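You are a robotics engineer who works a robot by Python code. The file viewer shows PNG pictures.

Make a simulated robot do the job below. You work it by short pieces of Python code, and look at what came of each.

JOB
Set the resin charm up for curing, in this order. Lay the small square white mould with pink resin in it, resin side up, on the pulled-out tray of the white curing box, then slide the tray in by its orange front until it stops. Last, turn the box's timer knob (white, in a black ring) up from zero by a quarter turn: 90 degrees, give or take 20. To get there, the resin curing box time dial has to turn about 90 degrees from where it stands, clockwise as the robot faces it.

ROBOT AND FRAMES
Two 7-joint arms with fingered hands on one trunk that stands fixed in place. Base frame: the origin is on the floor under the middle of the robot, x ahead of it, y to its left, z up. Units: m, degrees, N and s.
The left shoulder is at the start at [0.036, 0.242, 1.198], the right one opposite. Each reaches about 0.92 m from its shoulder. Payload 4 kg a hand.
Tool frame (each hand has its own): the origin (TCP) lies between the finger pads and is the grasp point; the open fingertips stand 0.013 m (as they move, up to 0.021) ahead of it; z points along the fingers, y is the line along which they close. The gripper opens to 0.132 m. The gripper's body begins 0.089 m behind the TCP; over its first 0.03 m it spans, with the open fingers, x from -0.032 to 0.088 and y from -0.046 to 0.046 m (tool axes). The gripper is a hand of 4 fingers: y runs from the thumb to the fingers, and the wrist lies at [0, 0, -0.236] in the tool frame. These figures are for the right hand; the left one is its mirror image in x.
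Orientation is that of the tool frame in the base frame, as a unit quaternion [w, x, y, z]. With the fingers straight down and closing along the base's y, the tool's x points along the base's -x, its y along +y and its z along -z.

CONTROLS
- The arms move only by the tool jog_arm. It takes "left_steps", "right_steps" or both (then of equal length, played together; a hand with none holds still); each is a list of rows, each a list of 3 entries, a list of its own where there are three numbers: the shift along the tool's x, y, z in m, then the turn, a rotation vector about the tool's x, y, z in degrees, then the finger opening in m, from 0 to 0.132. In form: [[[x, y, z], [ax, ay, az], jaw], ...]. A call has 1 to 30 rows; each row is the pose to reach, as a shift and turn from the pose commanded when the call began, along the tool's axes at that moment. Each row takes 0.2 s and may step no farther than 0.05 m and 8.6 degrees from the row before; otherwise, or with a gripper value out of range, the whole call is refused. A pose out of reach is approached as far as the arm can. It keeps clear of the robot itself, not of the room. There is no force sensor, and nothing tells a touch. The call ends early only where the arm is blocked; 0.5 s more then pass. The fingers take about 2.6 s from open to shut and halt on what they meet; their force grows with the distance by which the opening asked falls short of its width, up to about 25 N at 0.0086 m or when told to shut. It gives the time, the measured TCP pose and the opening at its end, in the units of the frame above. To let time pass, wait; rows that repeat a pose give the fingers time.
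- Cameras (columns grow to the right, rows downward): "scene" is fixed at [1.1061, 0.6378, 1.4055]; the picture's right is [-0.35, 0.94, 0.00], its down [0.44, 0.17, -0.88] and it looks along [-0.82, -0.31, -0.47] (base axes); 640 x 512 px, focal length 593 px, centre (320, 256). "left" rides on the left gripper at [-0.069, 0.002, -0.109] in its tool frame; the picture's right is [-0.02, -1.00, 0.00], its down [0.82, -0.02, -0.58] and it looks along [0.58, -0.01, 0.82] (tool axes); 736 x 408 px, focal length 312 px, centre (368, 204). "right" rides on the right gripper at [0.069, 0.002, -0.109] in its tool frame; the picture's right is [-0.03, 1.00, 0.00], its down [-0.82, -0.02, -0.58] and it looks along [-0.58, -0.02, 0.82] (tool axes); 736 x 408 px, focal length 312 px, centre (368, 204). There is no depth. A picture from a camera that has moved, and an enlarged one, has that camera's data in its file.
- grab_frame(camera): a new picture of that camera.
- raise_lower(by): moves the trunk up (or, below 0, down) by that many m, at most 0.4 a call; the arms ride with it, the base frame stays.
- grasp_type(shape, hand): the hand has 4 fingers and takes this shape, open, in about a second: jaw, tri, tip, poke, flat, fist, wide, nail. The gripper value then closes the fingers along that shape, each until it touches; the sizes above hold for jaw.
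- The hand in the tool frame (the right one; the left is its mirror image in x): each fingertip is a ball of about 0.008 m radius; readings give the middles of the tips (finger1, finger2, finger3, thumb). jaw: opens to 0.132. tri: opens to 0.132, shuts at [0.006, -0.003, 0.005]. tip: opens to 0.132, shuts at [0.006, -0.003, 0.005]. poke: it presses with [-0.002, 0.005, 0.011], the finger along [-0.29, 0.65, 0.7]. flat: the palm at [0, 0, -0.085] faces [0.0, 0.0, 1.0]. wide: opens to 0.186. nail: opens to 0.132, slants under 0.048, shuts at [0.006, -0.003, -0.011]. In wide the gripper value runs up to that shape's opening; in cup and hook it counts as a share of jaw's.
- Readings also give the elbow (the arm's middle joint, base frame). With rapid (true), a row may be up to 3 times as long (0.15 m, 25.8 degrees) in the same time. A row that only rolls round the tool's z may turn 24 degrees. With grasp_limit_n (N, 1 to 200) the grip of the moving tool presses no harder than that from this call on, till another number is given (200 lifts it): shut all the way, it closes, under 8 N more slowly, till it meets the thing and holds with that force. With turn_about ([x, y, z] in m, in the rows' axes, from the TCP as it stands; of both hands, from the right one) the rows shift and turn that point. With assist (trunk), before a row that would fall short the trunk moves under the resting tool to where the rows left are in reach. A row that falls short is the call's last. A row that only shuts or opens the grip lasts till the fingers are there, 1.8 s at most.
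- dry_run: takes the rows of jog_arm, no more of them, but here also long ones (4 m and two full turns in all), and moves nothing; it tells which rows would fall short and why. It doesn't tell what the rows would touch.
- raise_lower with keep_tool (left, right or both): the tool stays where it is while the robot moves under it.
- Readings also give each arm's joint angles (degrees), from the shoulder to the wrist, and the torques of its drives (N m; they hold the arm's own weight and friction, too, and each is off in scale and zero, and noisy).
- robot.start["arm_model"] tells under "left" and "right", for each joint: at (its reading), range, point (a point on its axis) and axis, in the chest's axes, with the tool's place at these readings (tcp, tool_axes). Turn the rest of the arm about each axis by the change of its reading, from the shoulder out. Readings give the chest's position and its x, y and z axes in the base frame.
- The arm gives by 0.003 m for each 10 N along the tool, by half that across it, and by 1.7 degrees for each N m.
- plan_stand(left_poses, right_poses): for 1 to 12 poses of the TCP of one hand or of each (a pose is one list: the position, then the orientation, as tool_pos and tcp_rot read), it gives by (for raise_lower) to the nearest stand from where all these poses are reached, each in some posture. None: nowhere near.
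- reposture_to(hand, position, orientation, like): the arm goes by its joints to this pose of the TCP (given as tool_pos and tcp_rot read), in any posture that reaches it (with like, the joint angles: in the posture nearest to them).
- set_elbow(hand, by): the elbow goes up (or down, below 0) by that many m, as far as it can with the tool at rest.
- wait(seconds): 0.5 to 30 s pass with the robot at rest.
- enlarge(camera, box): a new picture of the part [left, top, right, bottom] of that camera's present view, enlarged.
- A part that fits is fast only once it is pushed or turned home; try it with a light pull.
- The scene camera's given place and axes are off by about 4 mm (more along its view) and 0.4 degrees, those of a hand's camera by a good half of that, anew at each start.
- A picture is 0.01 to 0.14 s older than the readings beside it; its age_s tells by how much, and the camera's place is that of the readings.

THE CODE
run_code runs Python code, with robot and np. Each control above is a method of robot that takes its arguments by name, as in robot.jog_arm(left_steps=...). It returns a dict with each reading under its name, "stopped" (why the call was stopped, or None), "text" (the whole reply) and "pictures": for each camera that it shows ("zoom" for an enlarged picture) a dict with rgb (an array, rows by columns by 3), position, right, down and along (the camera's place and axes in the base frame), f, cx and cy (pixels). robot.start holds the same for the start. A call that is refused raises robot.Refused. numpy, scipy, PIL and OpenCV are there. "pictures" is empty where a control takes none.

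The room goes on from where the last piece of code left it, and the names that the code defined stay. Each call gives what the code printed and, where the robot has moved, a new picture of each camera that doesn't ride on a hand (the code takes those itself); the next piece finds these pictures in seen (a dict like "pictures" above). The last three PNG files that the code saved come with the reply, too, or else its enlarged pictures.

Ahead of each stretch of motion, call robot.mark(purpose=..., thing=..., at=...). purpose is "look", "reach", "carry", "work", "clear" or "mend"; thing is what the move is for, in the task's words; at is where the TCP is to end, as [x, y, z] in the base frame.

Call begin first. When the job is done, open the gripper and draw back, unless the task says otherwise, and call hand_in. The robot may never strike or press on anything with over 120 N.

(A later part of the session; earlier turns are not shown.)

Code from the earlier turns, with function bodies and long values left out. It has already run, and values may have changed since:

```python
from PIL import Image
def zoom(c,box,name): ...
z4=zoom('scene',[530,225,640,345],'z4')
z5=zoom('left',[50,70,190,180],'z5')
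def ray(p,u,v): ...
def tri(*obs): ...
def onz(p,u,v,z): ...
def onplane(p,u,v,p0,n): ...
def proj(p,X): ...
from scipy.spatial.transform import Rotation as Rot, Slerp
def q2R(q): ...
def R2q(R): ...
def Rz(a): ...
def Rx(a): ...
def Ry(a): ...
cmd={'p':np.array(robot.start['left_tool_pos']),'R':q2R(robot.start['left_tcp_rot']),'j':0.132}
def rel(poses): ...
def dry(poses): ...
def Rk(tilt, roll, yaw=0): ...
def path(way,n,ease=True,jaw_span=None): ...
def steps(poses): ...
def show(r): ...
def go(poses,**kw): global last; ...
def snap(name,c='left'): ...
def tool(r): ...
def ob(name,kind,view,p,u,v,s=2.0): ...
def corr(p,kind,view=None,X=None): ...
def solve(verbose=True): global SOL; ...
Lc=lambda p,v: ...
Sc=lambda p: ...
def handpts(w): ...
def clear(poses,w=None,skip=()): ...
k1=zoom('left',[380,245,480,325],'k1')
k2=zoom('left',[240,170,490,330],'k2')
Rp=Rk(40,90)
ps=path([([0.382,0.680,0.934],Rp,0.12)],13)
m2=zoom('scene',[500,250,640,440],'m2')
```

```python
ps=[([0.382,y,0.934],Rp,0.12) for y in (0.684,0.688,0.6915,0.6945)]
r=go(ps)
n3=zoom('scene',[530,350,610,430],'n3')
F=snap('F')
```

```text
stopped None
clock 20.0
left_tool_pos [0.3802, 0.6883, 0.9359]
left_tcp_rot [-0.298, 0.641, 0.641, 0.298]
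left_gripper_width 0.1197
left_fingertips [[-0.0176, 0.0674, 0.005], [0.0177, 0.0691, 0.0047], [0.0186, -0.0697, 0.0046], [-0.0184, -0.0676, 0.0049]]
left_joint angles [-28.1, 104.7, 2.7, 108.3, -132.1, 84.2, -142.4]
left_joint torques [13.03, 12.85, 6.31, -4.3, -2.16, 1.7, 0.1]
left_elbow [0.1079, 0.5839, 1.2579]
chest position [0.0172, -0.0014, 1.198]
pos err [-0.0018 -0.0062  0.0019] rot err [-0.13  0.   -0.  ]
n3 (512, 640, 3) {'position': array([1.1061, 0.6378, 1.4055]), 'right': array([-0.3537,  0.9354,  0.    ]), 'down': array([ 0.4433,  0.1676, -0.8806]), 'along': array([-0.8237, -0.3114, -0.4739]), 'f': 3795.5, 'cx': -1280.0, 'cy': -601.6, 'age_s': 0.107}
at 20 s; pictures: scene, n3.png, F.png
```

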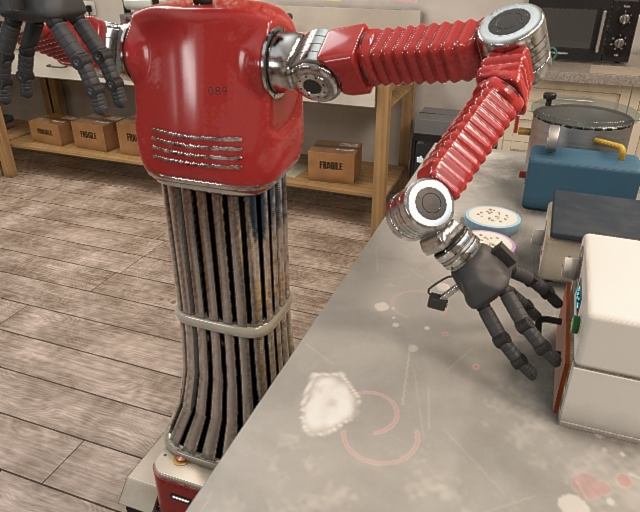

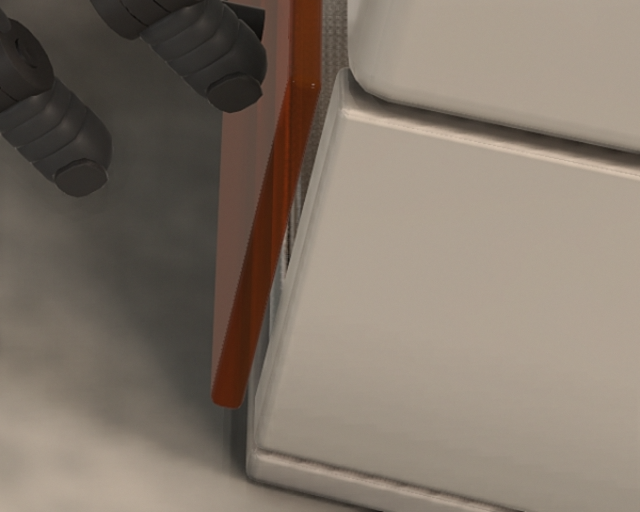

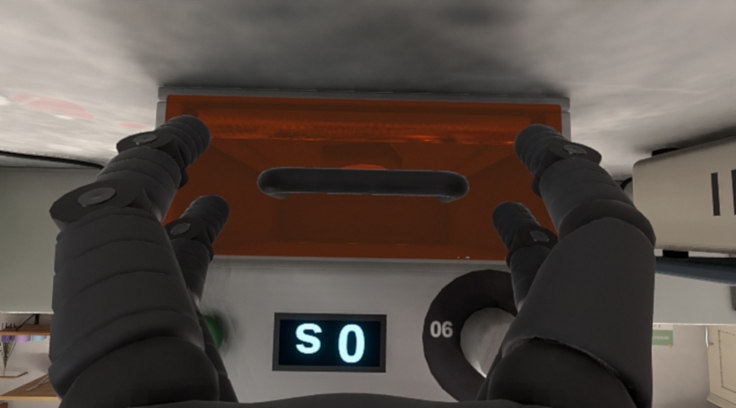

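```python
# knob, from the front view (before the box gave 1.7 mm) and the two earlier views
kf=tri((Lc(k1,'D'),736-369,408-196),(Sc(z4),306,183),(Lc(z5,'L0'),397,195));print('knob face',kf)
print('ring centre',onplane(Lc(k1,'D'),736-388,408-213,[0,0.7205,0],[0,1,0]))
print('ring edges',[onplane(Lc(k1,'D'),736-u,408-v,[0,0.7205,0],[0,1,0]) for u,v in [(217,213),(559,217),(390,39)]])
print('face edges',[onplane(Lc(k1,'D'),736-u,408-v,[0,0.700,0],[0,1,0]) for u,v in [(293,196),(369,121)]])
a=onplane(Lc(k1,'D'),736-354,408-198,[0,0.700,0],[0,1,0]);b=onplane(Lc(k1,'D'),736-294,408-207,[0,0.700,0],[0,1,0])
ang0=np.degrees(np.arctan2((b-a)[0],(b-a)[2]));print('pointer angle cw from up',ang0)
AM=robot.start['arm_model']['left']
def fk(q,r):
    Rm=np.eye(3);t=np.zeros(3);pts=[];axs=[]
    for i in range(7):
        p=np.array(AM['point'][i]);ax=np.array(AM['axis'][i]);ax=ax/np.linalg.norm(ax)
        pts.append(Rm@p+t);axs.append(Rm@ax)
        Ri=Rot.from_rotvec(ax*np.radians(q[i]-AM['at'][i])).as_matrix()
        t=Rm@(p-Ri@p)+t;Rm=Rm@Ri
    Cm=np.array(r['chest axes']).T;c=np.array(r['chest position'])
    return c+Cm@(Rm@np.array(AM['tcp'])+t),Rot.from_matrix(Cm@Rm@np.array(AM['tool_axes']).T),[c+Cm@p for p in pts],[Cm@a for a in axs]
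def ik(q,p,R,r):
    q=np.array(q,float)
    for _ in range(30):
        P,Rr,pts,axs=fk(q,r)
        e=np.r_[np.array(p)-P,(R*Rr.inv()).as_rotvec()]
        J=np.array([np.r_[np.cross(a,P-o),a] for a,o in zip(axs,pts)]).T
        q+=np.degrees(np.linalg.pinv(J)@e)*0.7
    return q,pts[3]
print(fk(last['left_joint angles'],last)[0])
BOX={'plate':([0.282,0.7145,0.887],[0.483,0.722,0.970]),'box':([0.277,0.7225,0.88],[0.489,0.95,1.048]),'knob':([0.303,0.700,0.992],[0.335,0.724,1.024]),
     'green':([0.438,0.712,0.995],[0.468,0.724,1.022]),'handle':([0.338,0.681,0.930],[0.426,0.715,0.940]),'table':([-1,0.36,0.5],[2,1.2,0.882])}
ps=path([([0.380,0.665,0.948],Rk(38,86),0.118),([0.355,0.645,0.990],Rk(22,52),0.08),([0.325,0.655,1.007],Rk(4,10),0.042),([0.319,0.678,1.008],Rk(0,0),0.034)],18)
print(steps(ps))
for i in range(0,18,2): 
    sv=dict(cmd);cmd.update(p=ps[i][0],R=ps[i][1],j=ps[i][2]);clear([ps[i+1]]);cmd.update(sv)
q=last['left_joint angles']
for p,R,j in ps+[([0.319,0.706,1.008],Rk(0,a),0) for a in (0,30,60,95)]:
    q,e=ik(q,p,R,last);print(q.round(0),e.round(3))
```

```text
knob face (array([0.3175, 0.7002, 1.0072]), [0.0011, 0.0003, 0.0013])
ring centre [0.3159 0.7205 1.0076]
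ring edges [array([0.2815, 0.7205, 1.0069]), array([0.3502, 0.7205, 1.0075]), array([0.316 , 0.7205, 1.0416])]
face edges [array([0.3021, 0.7   , 1.0069]), array([0.3163, 0.7   , 1.021 ])]
pointer angle cw from up -99.54452556555822
[0.38091271 0.68905426 0.93786358]
(np.float64(0.01751327385747039), np.float64(7.838234193867804))
{'plate': (0.008, 0), 'box': (0.016, 0), 'knob': (0.024, 0), 'green': (0.03, 0), 'handle': (0.017, 0), 'table': (0.031, 0)}
{'plate': (0.026, 0), 'box': (0.034, 0), 'knob': (0.036, 0), 'green': (0.029, 1), 'handle': (0.022, 0), 'table': (0.04, 0)}
{'plate': (0.04, 0), 'box': (0.04, 0), 'knob': (0.043, 0), 'green': (0.032, 0), 'handle': (0.03, 0), 'table': (0.047, 0)}
{'plate': (0.055, 0), 'box': (0.046, 0), 'knob': (0.049, 0), 'green': (0.051, 0), 'handle': (0.042, 1), 'table': (0.054, 0)}
{'plate': (0.062, 0), 'box': (0.05, 0), 'knob': (0.037, 1), 'green': (0.062, 0), 'handle': (0.037, 1), 'table': (0.056, 0)}
{'plate': (0.057, 1), 'box': (0.053, 0), 'knob': (0.035, 1), 'green': (0.075, 0), 'handle': (0.033, 1), 'table': (0.059, 0)}
{'plate': (0.051, 1), 'box': (0.053, 1), 'knob': (0.034, 1), 'green': (0.088, 0), 'handle': (0.033, 0), 'table': (0.059, 1)}
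{'plate': (0.039, 1), 'box': (0.044, 1), 'knob': (0.023, 1), 'green': (0.097, 0), 'handle': (0.029, 1), 'table': (0.059, 0)}
{'plate': (0.026, 1), 'box': (0.031, 1), 'knob': (0.011, 1), 'green': (0.097, 0), 'handle': (0.02, 1), 'table': (0.06, 0)}
[ -30.  106.    4.  109. -132.   85. -140.] [0.116 0.581 1.263]
[ -31.  107.    6.  112. -132.   88. -135.] [0.12  0.579 1.267]
[ -31.  107.    6.  113. -133.   91. -131.] [0.121 0.579 1.268]
[ -32.  107.    7.  115. -134.   93. -126.] [0.122 0.578 1.268]
[ -32.  107.    8.  117. -136.   97. -119.] [0.123 0.578 1.267]
[ -33.  107.    9.  119. -138.  100. -112.] [0.124 0.579 1.264]
[ -35.  106.   10.  120. -141.  104. -104.] [0.125 0.579 1.261]
[ -37.  106.   11.  121. -143.  107.  -96.] [0.126 0.579 1.258]
[ -39.  106.   12.  122. -146.  110.  -88.] [0.127 0.58  1.253]
[ -41.  105.   13.  123. -149.  113.  -80.] [0.127 0.58  1.248]
[ -43.  105.   13.  123. -152.  116.  -73.] [0.127 0.581 1.243]
[ -46.  104.   14.  123. -155.  118.  -66.] [0.127 0.582 1.238]
[ -48.  104.   15.  123. -157.  120.  -59.] [0.127 0.582 1.234]
[ -50.  104.   15.  123. -160.  121.  -54.] [0.127 0.583 1.23 ]
[ -51.  103.   16.  122. -161.  122.  -49.] [0.127 0.583 1.226]
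[ -51.  102.   15.  121. -164.  122.  -46.] [0.121 0.585 1.222]
[ -51.  101.   14.  120. -167.  122.  -45.] [0.115 0.586 1.218]
[ -51.  100.   14.  120. -168.  122.  -44.] [0.112 0.587 1.216]
[ -44.   95.   10.  117. -174.  117.  -50.] [0.085 0.592 1.202]
[ -41.   99.    3.  117. -169.  117.  -75.] [0.1   0.589 1.221]
[ -40.  107.   -2.  117. -161.  115.  -96.] [0.13  0.579 1.253]
[ -42.  118.   -7.  117. -151.  110. -120.] [0.173 0.556 1.289]
at 20 s; pictures: none, as the robot has not moved
```

```python
rng=np.array(AM['range'])
def scan(p,R,q0,r):
    out=[]
    for sgn in (1,-1):
        q,_=ik(q0,p,R,r);prev=None
        for k in range(14):
            P,Rr,pts,axs=fk(q,r)
            J=np.array([np.r_[np.cross(a,P-o),a] for a,o in zip(axs,pts)]).T
            n=np.linalg.svd(J)[2][-1]
            if prev is None: n=n*np.sign(n[1])*sgn
            elif n@prev<0: n=-n
            prev=n
            q,e=ik(q+n*12,p,R,r)
            out.append((sgn*(k+1),q.round(0),e.round(3),np.minimum(q-rng[:,0],rng[:,1]-q).min().round(0)))
    for o in sorted(out,key=lambda o:o[0]): print(*o)
scan([0.317,0.678,1.0075],Rk(0,0),[-51,100,14,120,-168,122,-44],last)
d=dry(ps+[([0.317,0.706,1.0075],Rk(0,a),0.02) for a in (0,30,60,95)])
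```

```text
-14 [-163.   94.  134.  120. -183.  123.  -59.] [0.068 0.592 1.158] -97.0
-13 [-155.   94.  125.  120. -182.  123.  -58.] [0.07  0.592 1.162] -89.0
-12 [-147.   93.  117.  120. -182.  123.  -58.] [0.072 0.592 1.165] -81.0
-11 [-138.   93.  108.  120. -181.  123.  -57.] [0.073 0.592 1.167] -72.0
-10 [-130.   93.   99.  120. -181.  123.  -56.] [0.075 0.593 1.169] -64.0
-9 [-122.   93.   91.  120. -180.  123.  -56.] [0.076 0.593 1.171] -56.0
-8 [-113.   93.   82.  120. -179.  123.  -55.] [0.078 0.593 1.173] -47.0
-7 [-105.   93.   74.  120. -179.  123.  -55.] [0.079 0.593 1.175] -39.0
-6 [ -97.   93.   65.  120. -178.  123.  -54.] [0.081 0.592 1.178] -31.0
-5 [ -88.   93.   56.  120. -178.  123.  -53.] [0.083 0.592 1.18 ] -22.0
-4 [ -80.   94.   48.  120. -177.  123.  -53.] [0.085 0.592 1.183] -14.0
-3 [ -72.   94.   39.  120. -176.  123.  -51.] [0.088 0.592 1.187] -12.0
-2 [ -64.   95.   30.  120. -174.  123.  -50.] [0.092 0.591 1.193] -10.0
-1 [ -57.   97.   22.  120. -172.  122.  -48.] [0.098 0.59  1.201] -8.0
1 [ -47.  104.    7.  120. -164.  121.  -39.] [0.125 0.583 1.233] -6.0
2 [ -45.  110.    2.  120. -158.  119.  -32.] [0.146 0.574 1.254] -4.0
3 [ -45.  116.   -2.  120. -151.  116.  -26.] [0.171 0.56  1.276] -1.0
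4 [ -46.  122.   -5.  120. -145.  112.  -19.] [0.197 0.542 1.295] 3.0
5 [ -47.  129.   -9.  120. -140.  108.  -13.] [0.224 0.52  1.312] 7.0
6 [ -49.  135.  -12.  120. -134.  103.   -8.] [0.251 0.494 1.324] 12.0
7 [ -51.  142.  -15.  120. -130.   97.   -3.] [0.278 0.464 1.332] 5.0
8 [ -54.  149.  -18.  120. -125.   91.    2.] [0.303 0.431 1.335] -2.0
9 [ -57.  156.  -22.  120. -122.   85.    6.] [0.327 0.395 1.332] -9.0
10 [ -60.  163.  -26.  120. -118.   78.   10.] [0.347 0.359 1.323] -16.0
11 [ -63.  169.  -30.  120. -115.   71.   14.] [0.364 0.322 1.309] -22.0
12 [ -67.  175.  -34.  120. -113.   64.   18.] [0.376 0.286 1.29 ] -28.0
13 [ -72.  181.  -39.  120. -111.   56.   21.] [0.385 0.252 1.266] -34.0
14 [ -76.  187.  -44.  120. -109.   49.   24.] [0.388 0.221 1.239] -40.0
every row is in reach
left fingertips at the last pose, as now bent (base frame): [[0.383, 0.71, 0.984], [0.387, 0.71, 1.02], [0.25, 0.711, 1.032], [0.248, 0.711, 0.996]]
at 20 s; pictures: scene
```

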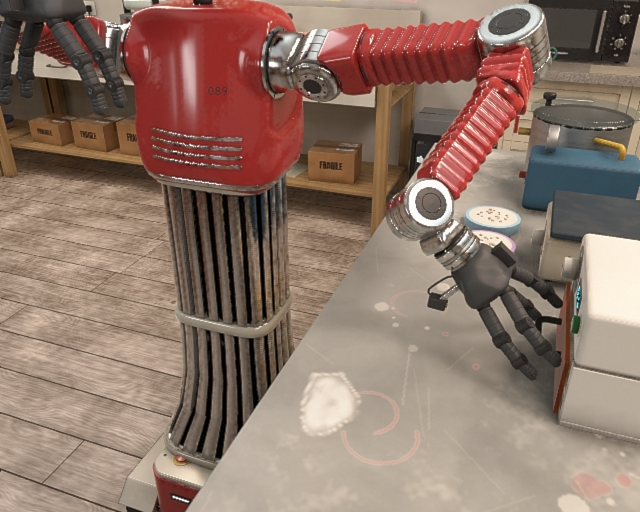

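```python
ps=path([([0.380,0.665,0.948],Rk(38,86),0.118),([0.355,0.648,0.990],Rk(22,52),0.08),([0.323,0.658,1.006],Rk(4,10),0.042),([0.3168,0.680,1.007],Rk(0,0),0.034)],18)
print(steps(ps));clear(ps)
robot.mark(purpose='reach',thing='timer knob',at=[0.3168,0.706,1.007])
r=go(ps)
G=snap('G')
p1=zoom('left',[250,80,490,260],'p1')
p2=zoom('scene',[510,220,630,340],'p2')
```

```text
(np.float64(0.017513009553758428), np.float64(7.838234193867804))
{'plate': (-0.003, 0), 'box': (0.005, 0), 'knob': (0.009, 18), 'green': (0.027, 0), 'handle': (0.016, 0), 'table': (0.027, 0)}
stopped None
clock 24.2
left_tool_pos [0.3156, 0.6801, 1.0073]
left_tcp_rot [0.002, 0.001, 0.706, 0.708]
left_gripper_width 0.0335
left_fingertips [[-0.0182, 0.0249, 0.0046], [0.0186, 0.0247, 0.0049], [0.0183, -0.0252, 0.0044], [-0.0182, -0.0253, 0.0056]]
left_joint angles [-47.2, 130.2, -10.0, 120.3, -138.6, 106.8, -11.9]
left_joint torques [17.11, 6.91, 2.98, -0.06, -0.29, 1.02, 0.1]
left_elbow [0.2268, 0.5148, 1.3167]
chest position [0.017, 0.0009, 1.1994]
pos err [-0.0012  0.0001  0.0003] rot err [ 0.16 -0.08 -0.24]
p1 (408, 736, 3) {'position': array([0.3848, 0.572 , 1.0095]), 'right': array([ 2.640e-02,  7.000e-04, -9.996e-01]), 'down': array([-0.8179, -0.575 , -0.022 ]), 'along': array([-0.5747,  0.8182, -0.0146]), 'f': 707.0, 'cx': 363.5, 'cy': 281.1, 'age_s': 0.017}
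p2 (512, 640, 3) {'position': array([1.1061, 0.6378, 1.4055]), 'right': array([-0.3537,  0.9354,  0.    ]), 'down': array([ 0.4433,  0.1676, -0.8806]), 'along': array([-0.8237, -0.3114, -0.4739]), 'f': 2530.3, 'cx': -725.3, 'cy': 153.6, 'age_s': 0.096}
at 24 s; pictures: scene, G.png, p1.png, p2.png
```

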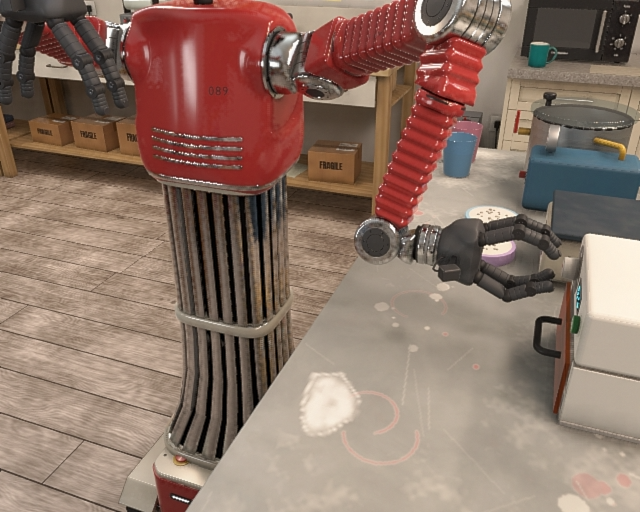

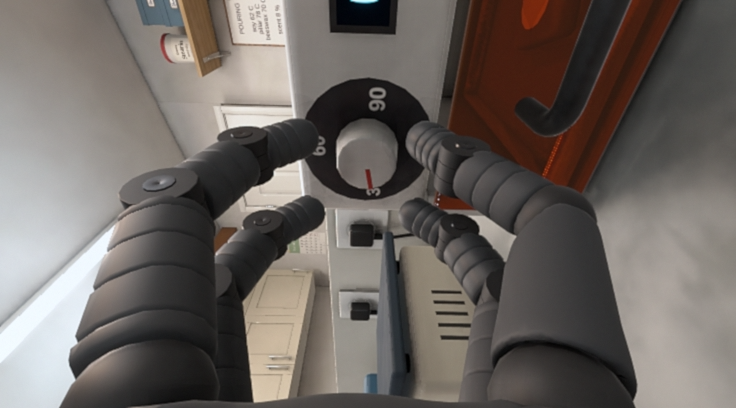

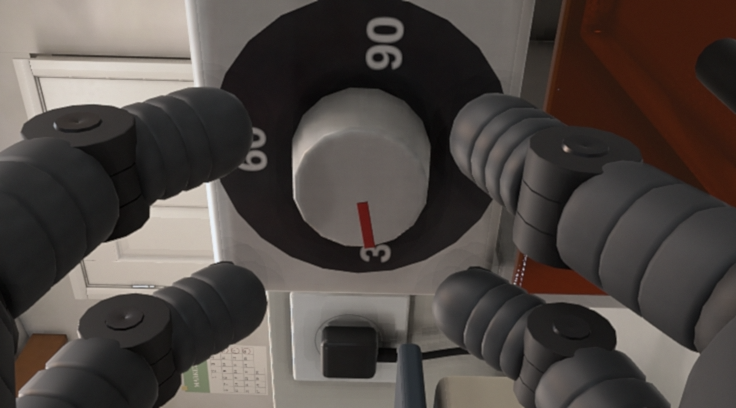

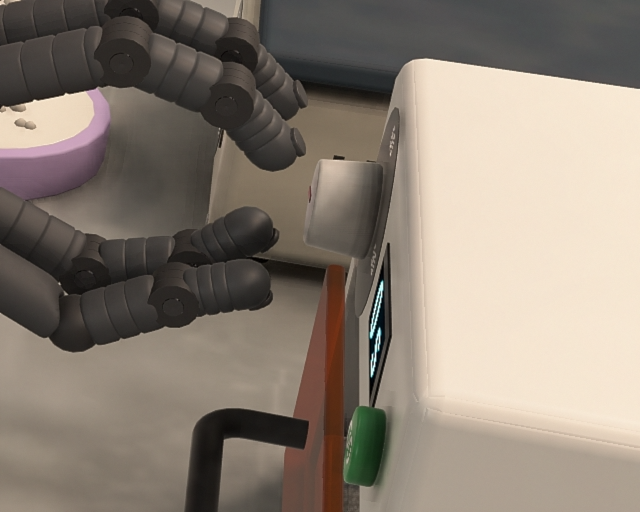

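```python
tp,tR=tool(last)
T=[tp+tR.apply(t) for t in last['left_fingertips']]
pc=Lc(p1,'G');sc=Sc(p2)
obsG=[(208,131),(230,300),(471,305),(495,137)];obsS=[(272,144),(278,100),(246,232),(243,286)]
for t,o,s in zip(T,obsG,obsS): print(t.round(4),proj(pc,t),o,'|',proj(sc,t),s)
print('face',tri((pc,360,187),(sc,313,203)))
for y in (0.7005,0.7015,0.7025): print(y,onplane(pc,360,187,[0,y,0],[0,1,0]),onplane(pc,360,128,[0,y,0],[0,1,0]),onplane(pc,360,247,[0,y,0],[0,1,0]),onplane(pc,294,187,[0,y,0],[0,1,0]),onplane(pc,426,190,[0,y,0],[0,1,0]))
print('ring',[onplane(pc,u,v,[0,0.7222,0],[0,1,0]) for u,v in [(360,272),(360,-4)]])
for o,t in zip(obsG,T): print('tip seen',onplane(pc,*o,t,[0,1,0])-t)
```

```text
[0.3338 0.6846 1.0322] [213.9 134. ] (208, 131) | [267.9 150.8] (272, 144)
[0.297 0.685 1.032] [232.7 302.7] (230, 300) | [272.8 101.7] (278, 100)
[0.2974 0.6846 0.9821] [478.  307.8] (471, 305) | [243.3 234.6] (246, 232)
[0.3339 0.6857 0.982 ] [502.6 138.3] (495, 137) | [242.3 288.4] (243, 286)
face (array([0.3148, 0.7024, 1.0068]), [0.0002, 0.0002])
0.7005 [0.3159 0.7005 1.0066] [0.3288 0.7005 1.007 ] [0.3013 0.7005 1.0063] [0.3155 0.7005 1.0202] [0.3156 0.7005 0.993 ]
0.7015 [0.3154 0.7015 1.0066] [0.3284 0.7015 1.0069] [0.3006 0.7015 1.0063] [0.315  0.7015 1.0203] [0.3151 0.7015 0.9929]
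0.7025 [0.3149 0.7025 1.0066] [0.328  0.7025 1.0069] [0.3    0.7025 1.0063] [0.3145 0.7025 1.0204] [0.3145 0.7025 0.9928]
ring [array([0.2798, 0.7222, 1.0058]), array([0.3483, 0.7222, 1.0075])]
tip seen [5.16040732e-04 4.76866676e-05 9.61464932e-04]
tip seen [ 7.14116164e-04 -9.09988447e-06  5.12444071e-04]
tip seen [ 6.45360881e-04 -4.88419084e-05  1.51318789e-03]
tip seen [2.40494446e-04 5.84282363e-06 1.35838202e-03]
at 24 s; pictures: none, as the robot has not moved
```

```python
K=np.array([0.3152,0.7045,1.0058])
R0=Rk(0,0)
ps=[([0.3160,0.686,1.0064],R0,0.034),([0.3153,0.695,1.0059],R0,0.034),([0.3152,0.702,1.0058],R0,0.031),(K,R0,0.028),(K,R0,0.0)]
r=go(ps,grasp_limit_n=12)
q1=zoom('left',[250,80,490,260],'q1')
q2=zoom('scene',[510,220,630,340],'q2')
```

```text
stopped None
clock 27.1
left_tool_pos [0.3145, 0.705, 1.0065]
left_tcp_rot [0.001, -0.001, 0.706, 0.708]
left_gripper_width 0.0035
left_fingertips [[-0.0178, 0.0091, 0.0045], [0.0182, 0.0066, 0.0042], [0.0174, -0.0083, 0.0055], [-0.0204, -0.0063, 0.0027]]
left_joint angles [-46.1, 129.4, -13.1, 117.5, -140.5, 103.4, -13.0]
left_joint torques [15.35, 8.19, 4.19, -0.9, -0.96, 0.37, 0.11]
left_elbow [0.2225, 0.5198, 1.3176]
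chest position [0.0167, 0.001, 1.1994]
pos err [-0.0007  0.0005  0.0007] rot err [ 0.16 -0.16  0.  ]
q1 (408, 736, 3) {'position': array([0.3832, 0.5957, 1.0088]), 'right': array([ 0.027 ,  0.0031, -0.9996]), 'down': array([-0.8161, -0.5773, -0.0239]), 'along': array([-0.5772,  0.8165, -0.0131]), 'f': 707.0, 'cx': 363.5, 'cy': 281.1, 'age_s': 0.021}
q2 (512, 640, 3) {'position': array([1.1061, 0.6378, 1.4055]), 'right': array([-0.3537,  0.9354,  0.    ]), 'down': array([ 0.4433,  0.1676, -0.8806]), 'along': array([-0.8237, -0.3114, -0.4739]), 'f': 2530.3, 'cx': -725.3, 'cy': 153.6, 'age_s': 0.067}
at 27 s; pictures: scene, q1.png, q2.png
```

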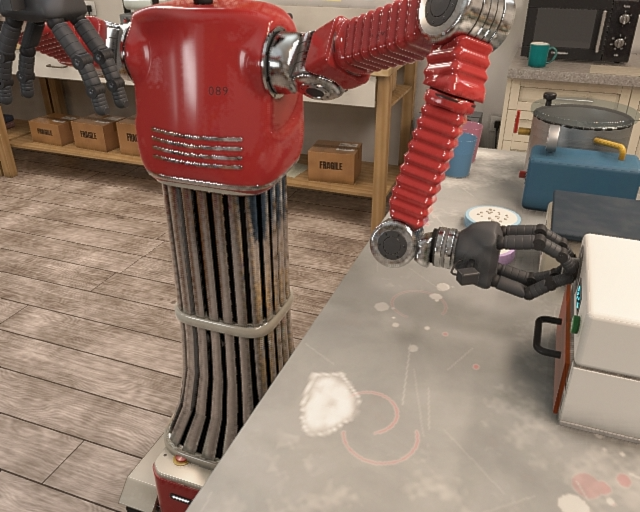

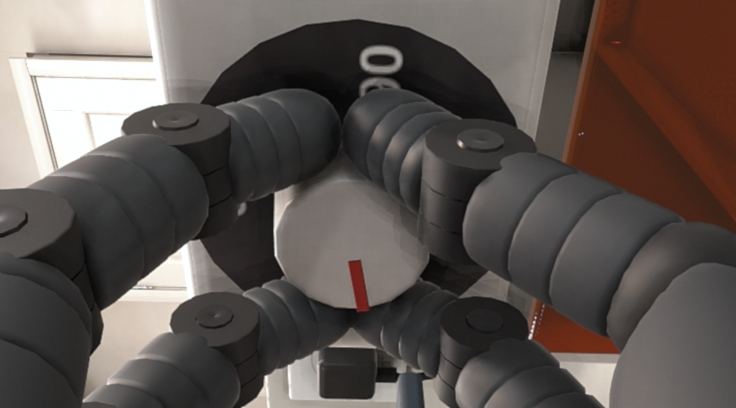

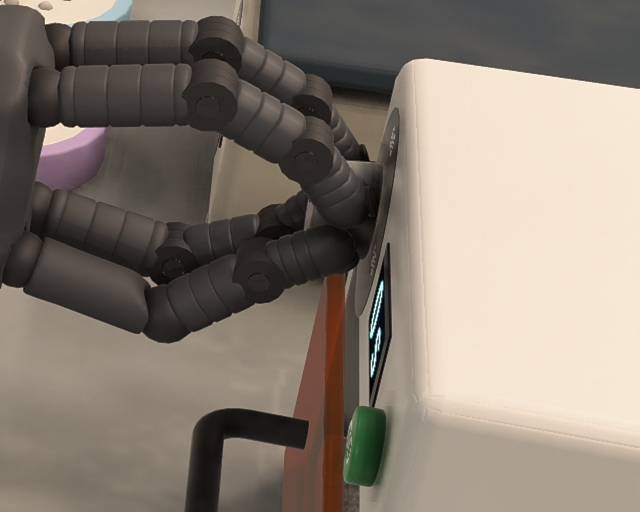

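```python
n=10
angs=[90*(0.75*(0.5-0.5*np.cos(np.pi*i/n))+0.25*i/n) for i in range(1,n+1)]
ps=[(K,Rk(0,a),0.0) for a in angs]
robot.mark(purpose='work',thing='timer knob, a quarter turn clockwise',at=K.tolist())
r=go(ps)
H=snap('H')
s1=zoom('left',[250,80,490,260],'s1')
s2=zoom('scene',[510,220,630,340],'s2')
```

```text
stopped None
clock 29.6
left_tool_pos [0.3154, 0.7048, 1.007]
left_tcp_rot [-0.499, 0.499, 0.5, 0.502]
left_gripper_width 0.0033
left_fingertips [[-0.0176, 0.0082, 0.0048], [0.0182, 0.0061, 0.0038], [0.0174, -0.0083, 0.0055], [-0.0204, -0.0063, 0.0027]]
left_joint angles [-48.0, 135.8, -16.0, 117.7, -136.0, 98.7, -97.8]
left_joint torques [15.55, 7.18, 2.05, -0.27, -0.25, 0.19, 0.04]
left_elbow [0.2483, 0.4957, 1.3262]
chest position [0.017, -0.0014, 1.1977]
pos err [0.0002 0.0003 0.0012] rot err [ 0.11 -0.23 -0.11]
s1 (408, 736, 3) {'position': array([0.3154, 0.5958, 0.937 ]), 'right': array([-0.9997,  0.0034, -0.0216]), 'down': array([-0.0195, -0.5795,  0.8147]), 'along': array([-0.0098,  0.815 ,  0.5795]), 'f': 707.0, 'cx': 363.5, 'cy': 281.1, 'age_s': 0.041}
s2 (512, 640, 3) {'position': array([1.1061, 0.6378, 1.4055]), 'right': array([-0.3537,  0.9354,  0.    ]), 'down': array([ 0.4433,  0.1676, -0.8806]), 'along': array([-0.8237, -0.3114, -0.4739]), 'f': 2530.3, 'cx': -725.3, 'cy': 153.6, 'age_s': 0.087}
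at 30 s; pictures: scene, H.png, s1.png, s2.png
```

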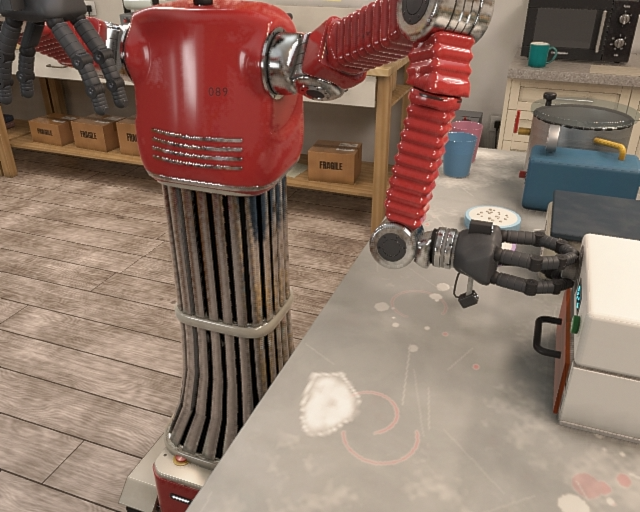

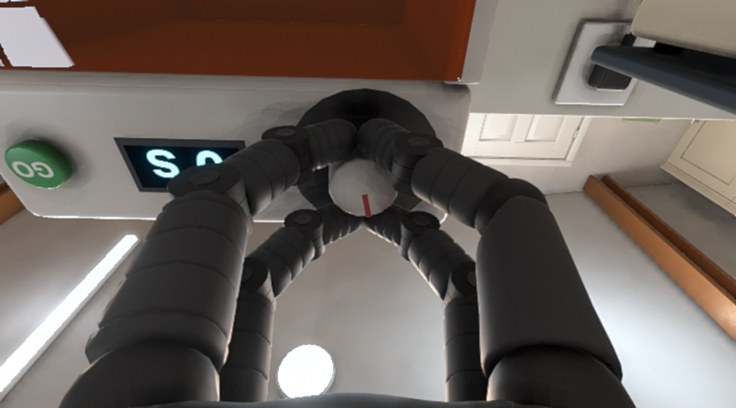

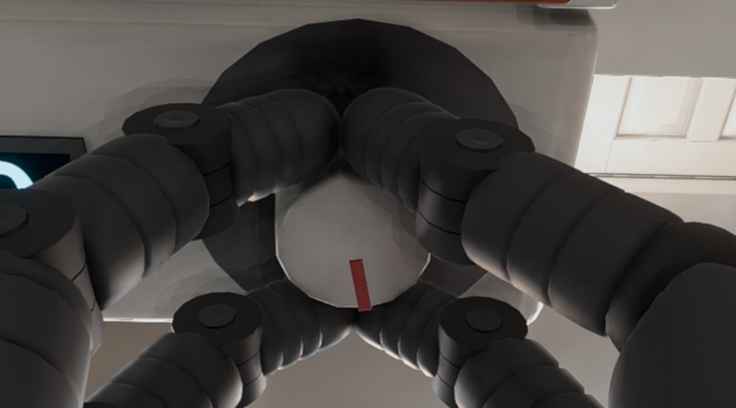

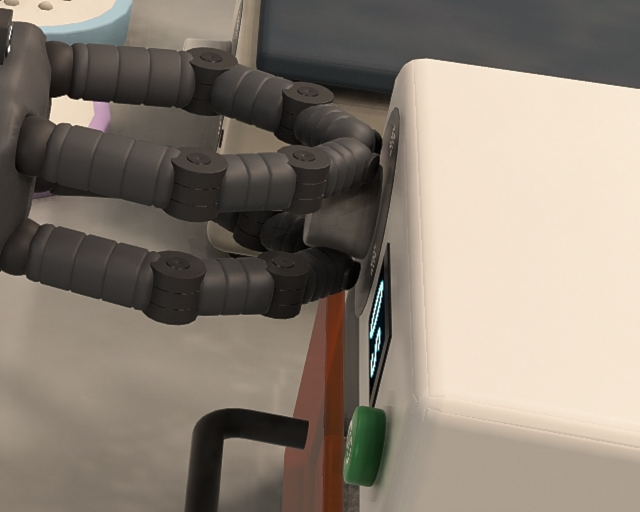

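```python
R9=Rk(0,90)
op=[(K,R9,0.036)]
sv=dict(cmd);cmd['j']=0.036
ps=path([([0.3155,0.675,1.007],R9,0.045),([0.335,0.60,1.03],Rk(22,90),0.10)],8)
print(steps(ps));clear(ps);cmd.update(sv)
d=robot.dry_run(left_steps=rel(op+ps));print(d['text'])
if 'every row is in reach' in d['text']:
    robot.mark(purpose='clear',thing='timer knob',at=[0.335,0.60,1.03])
    r=go(op+ps)
    J=snap('J')
    Image.fromarray(J['rgb'][::-1,::-1]).save('J.png')
    u2=zoom('scene',[500,220,640,440],'u2')
```

```text
(np.float64(0.020224770567549327), np.float64(5.694542639700307))
{'plate': (0.01, 0), 'box': (0.005, 0), 'knob': (-0.002, 0), 'green': (0.072, 0), 'handle': (0.035, 0), 'table': (0.03, 0)}
every row is in reach
left fingertips at the last pose, as now bent (base frame): [[0.344, 0.597, 1.012], [0.341, 0.61, 1.046], [0.327, 0.611, 1.046], [0.329, 0.595, 1.011]]
stopped None
clock 33.2
left_tool_pos [0.3347, 0.5994, 1.0315]
left_tcp_rot [-0.394, 0.588, 0.585, 0.396]
left_gripper_width 0.0992
left_fingertips [[-0.0181, 0.0583, 0.0066], [0.018, 0.0571, 0.0062], [0.0178, -0.0573, 0.0059], [-0.0186, -0.0584, 0.0057]]
left_joint angles [-28.0, 134.1, -6.5, 131.5, -122.1, 94.1, -111.4]
left_joint torques [15.95, 7.92, 3.99, -0.93, -0.57, 0.87, 0.2]
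left_elbow [0.1889, 0.4991, 1.3924]
chest position [0.0168, -0.0002, 1.2001]
pos err [-0.0003 -0.0006  0.0015] rot err [-0.08  0.   -0.29]
u2 (512, 640, 3) {'position': array([1.1061, 0.6378, 1.4055]), 'right': array([-0.3537,  0.9354,  0.    ]), 'down': array([ 0.4433,  0.1676, -0.8806]), 'along': array([-0.8237, -0.3114, -0.4739]), 'f': 1380.2, 'cx': -104.7, 'cy': 83.8, 'age_s': 0.108}
at 33 s; pictures: scene, J.png, u2.png
```

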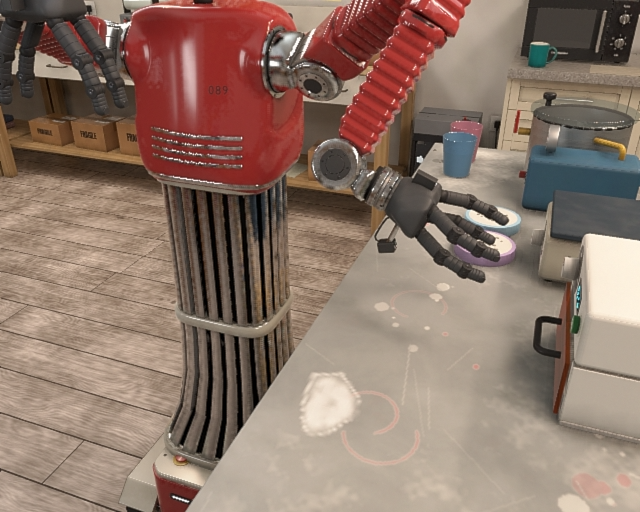

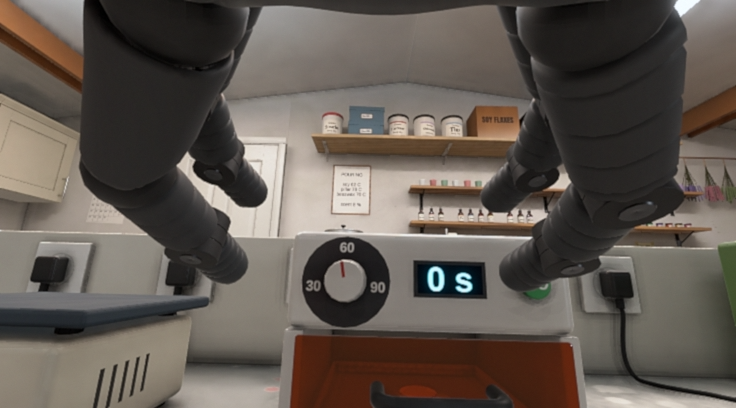

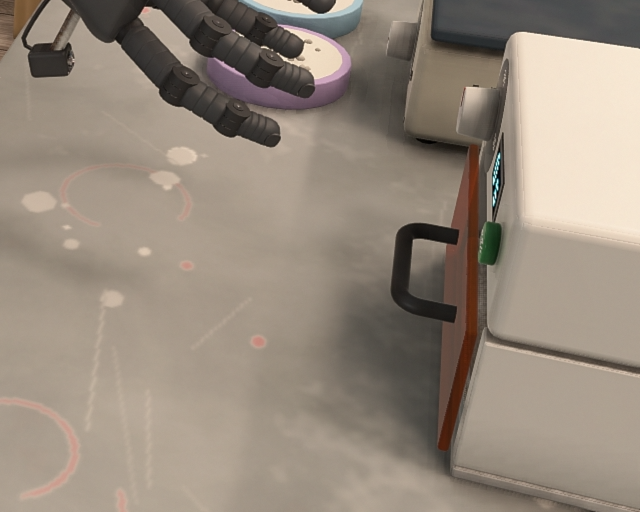

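```python
v1=zoom('left',[335,75,445,175],'v1')
v2=zoom('left',[150,0,460,100],'v2')
Image.fromarray(v1['rgb'][::-1,::-1]).save('v1.png');Image.fromarray(v2['rgb'][::-1,::-1]).save('v2.png')
def pointer(p,view,y):
    im=p['rgb'].astype(int);m=(im[...,0]>im[...,1]+50)&(im[...,0]>im[...,2]+50)
    import cv2
    n,l,st,c=cv2.connectedComponentsWithStats(m.astype(np.uint8))
    ctr=proj(Lc(p,view),[0.3148,y,1.0067])
    i=min([k for k in range(1,n) if st[k,4]>80],key=lambda k:np.linalg.norm(c[k]-ctr))
    vs,us=np.nonzero(l==i)
    X=np.array([onplane(Lc(p,view),u,v,[0,y,0],[0,1,0]) for u,v in zip(us,vs)])[:,[0,2]]
    m0=X.mean(0);d=np.linalg.svd(X-m0)[2][0];d=d*np.sign(d@(m0-[0.3148,1.0067]))
    return np.degrees(np.arctan2(d[0],d[1]))
a0=pointer(p1,'G',0.702);a1_=pointer(v1,'J',0.702);print('before',a0,'after',a1_,'turn',a1_-a0)
n4=zoom('scene',[530,350,610,430],'n4')
print('scene diff at seated tray vs now',np.abs(n4['rgb'][250:,200:].astype(int)-n3['rgb'][250:,200:]).mean())
```

```text
v1 (408, 736, 3) {'position': array([0.3353, 0.473 , 1.0073]), 'right': array([-0.9997, -0.0029, -0.0266]), 'down': array([-0.0253, -0.229 ,  0.9731]), 'along': array([-0.0089,  0.9734,  0.2288]), 'f': 1272.7, 'cx': 278.2, 'cy': 526.3, 'age_s': 0.029}
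v2 (408, 736, 3) {'position': array([0.3353, 0.473 , 1.0073]), 'right': array([-0.9997, -0.0029, -0.0266]), 'down': array([-0.0253, -0.229 ,  0.9731]), 'along': array([-0.0089,  0.9734,  0.2288]), 'f': 740.6, 'cx': 517.6, 'cy': 484.3, 'age_s': 0.029}
before -99.935228025079 after -9.575300347976572 turn 90.35992767710243
n4 (512, 640, 3) {'position': array([1.1061, 0.6378, 1.4055]), 'right': array([-0.3537,  0.9354,  0.    ]), 'down': array([ 0.4433,  0.1676, -0.8806]), 'along': array([-0.8237, -0.3114, -0.4739]), 'f': 3795.5, 'cx': -1280.0, 'cy': -601.6, 'age_s': 0.108}
scene diff at seated tray vs now 1.615883067314365
at 33 s; pictures: v1.png, v2.png, n4.png
```

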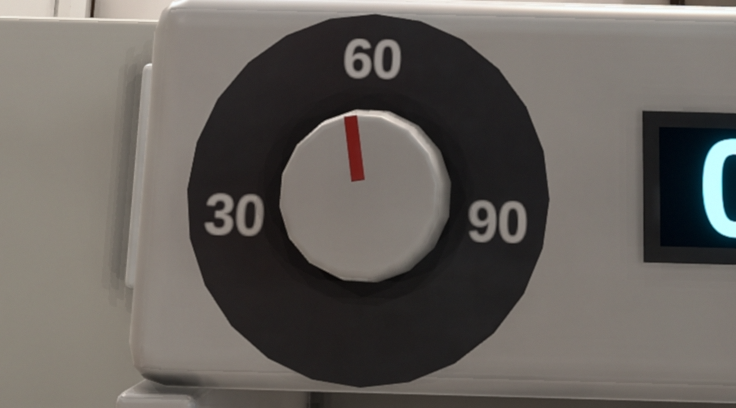

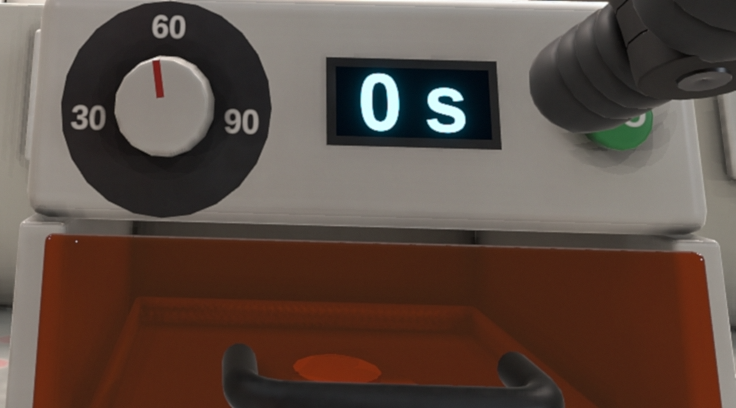

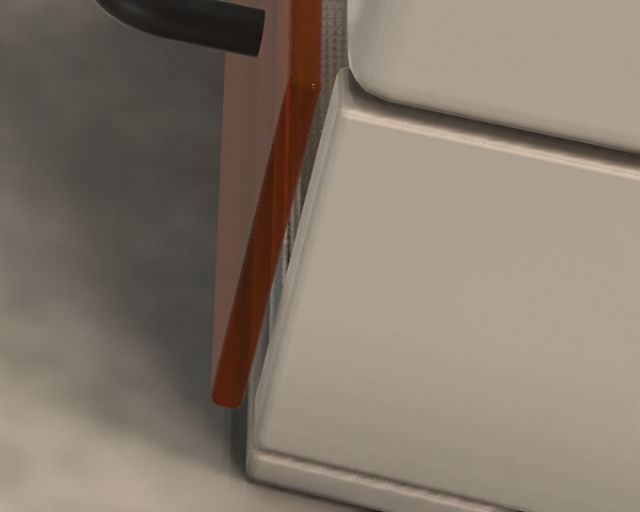

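Request:
hand_in()

```text
Handed in.
```

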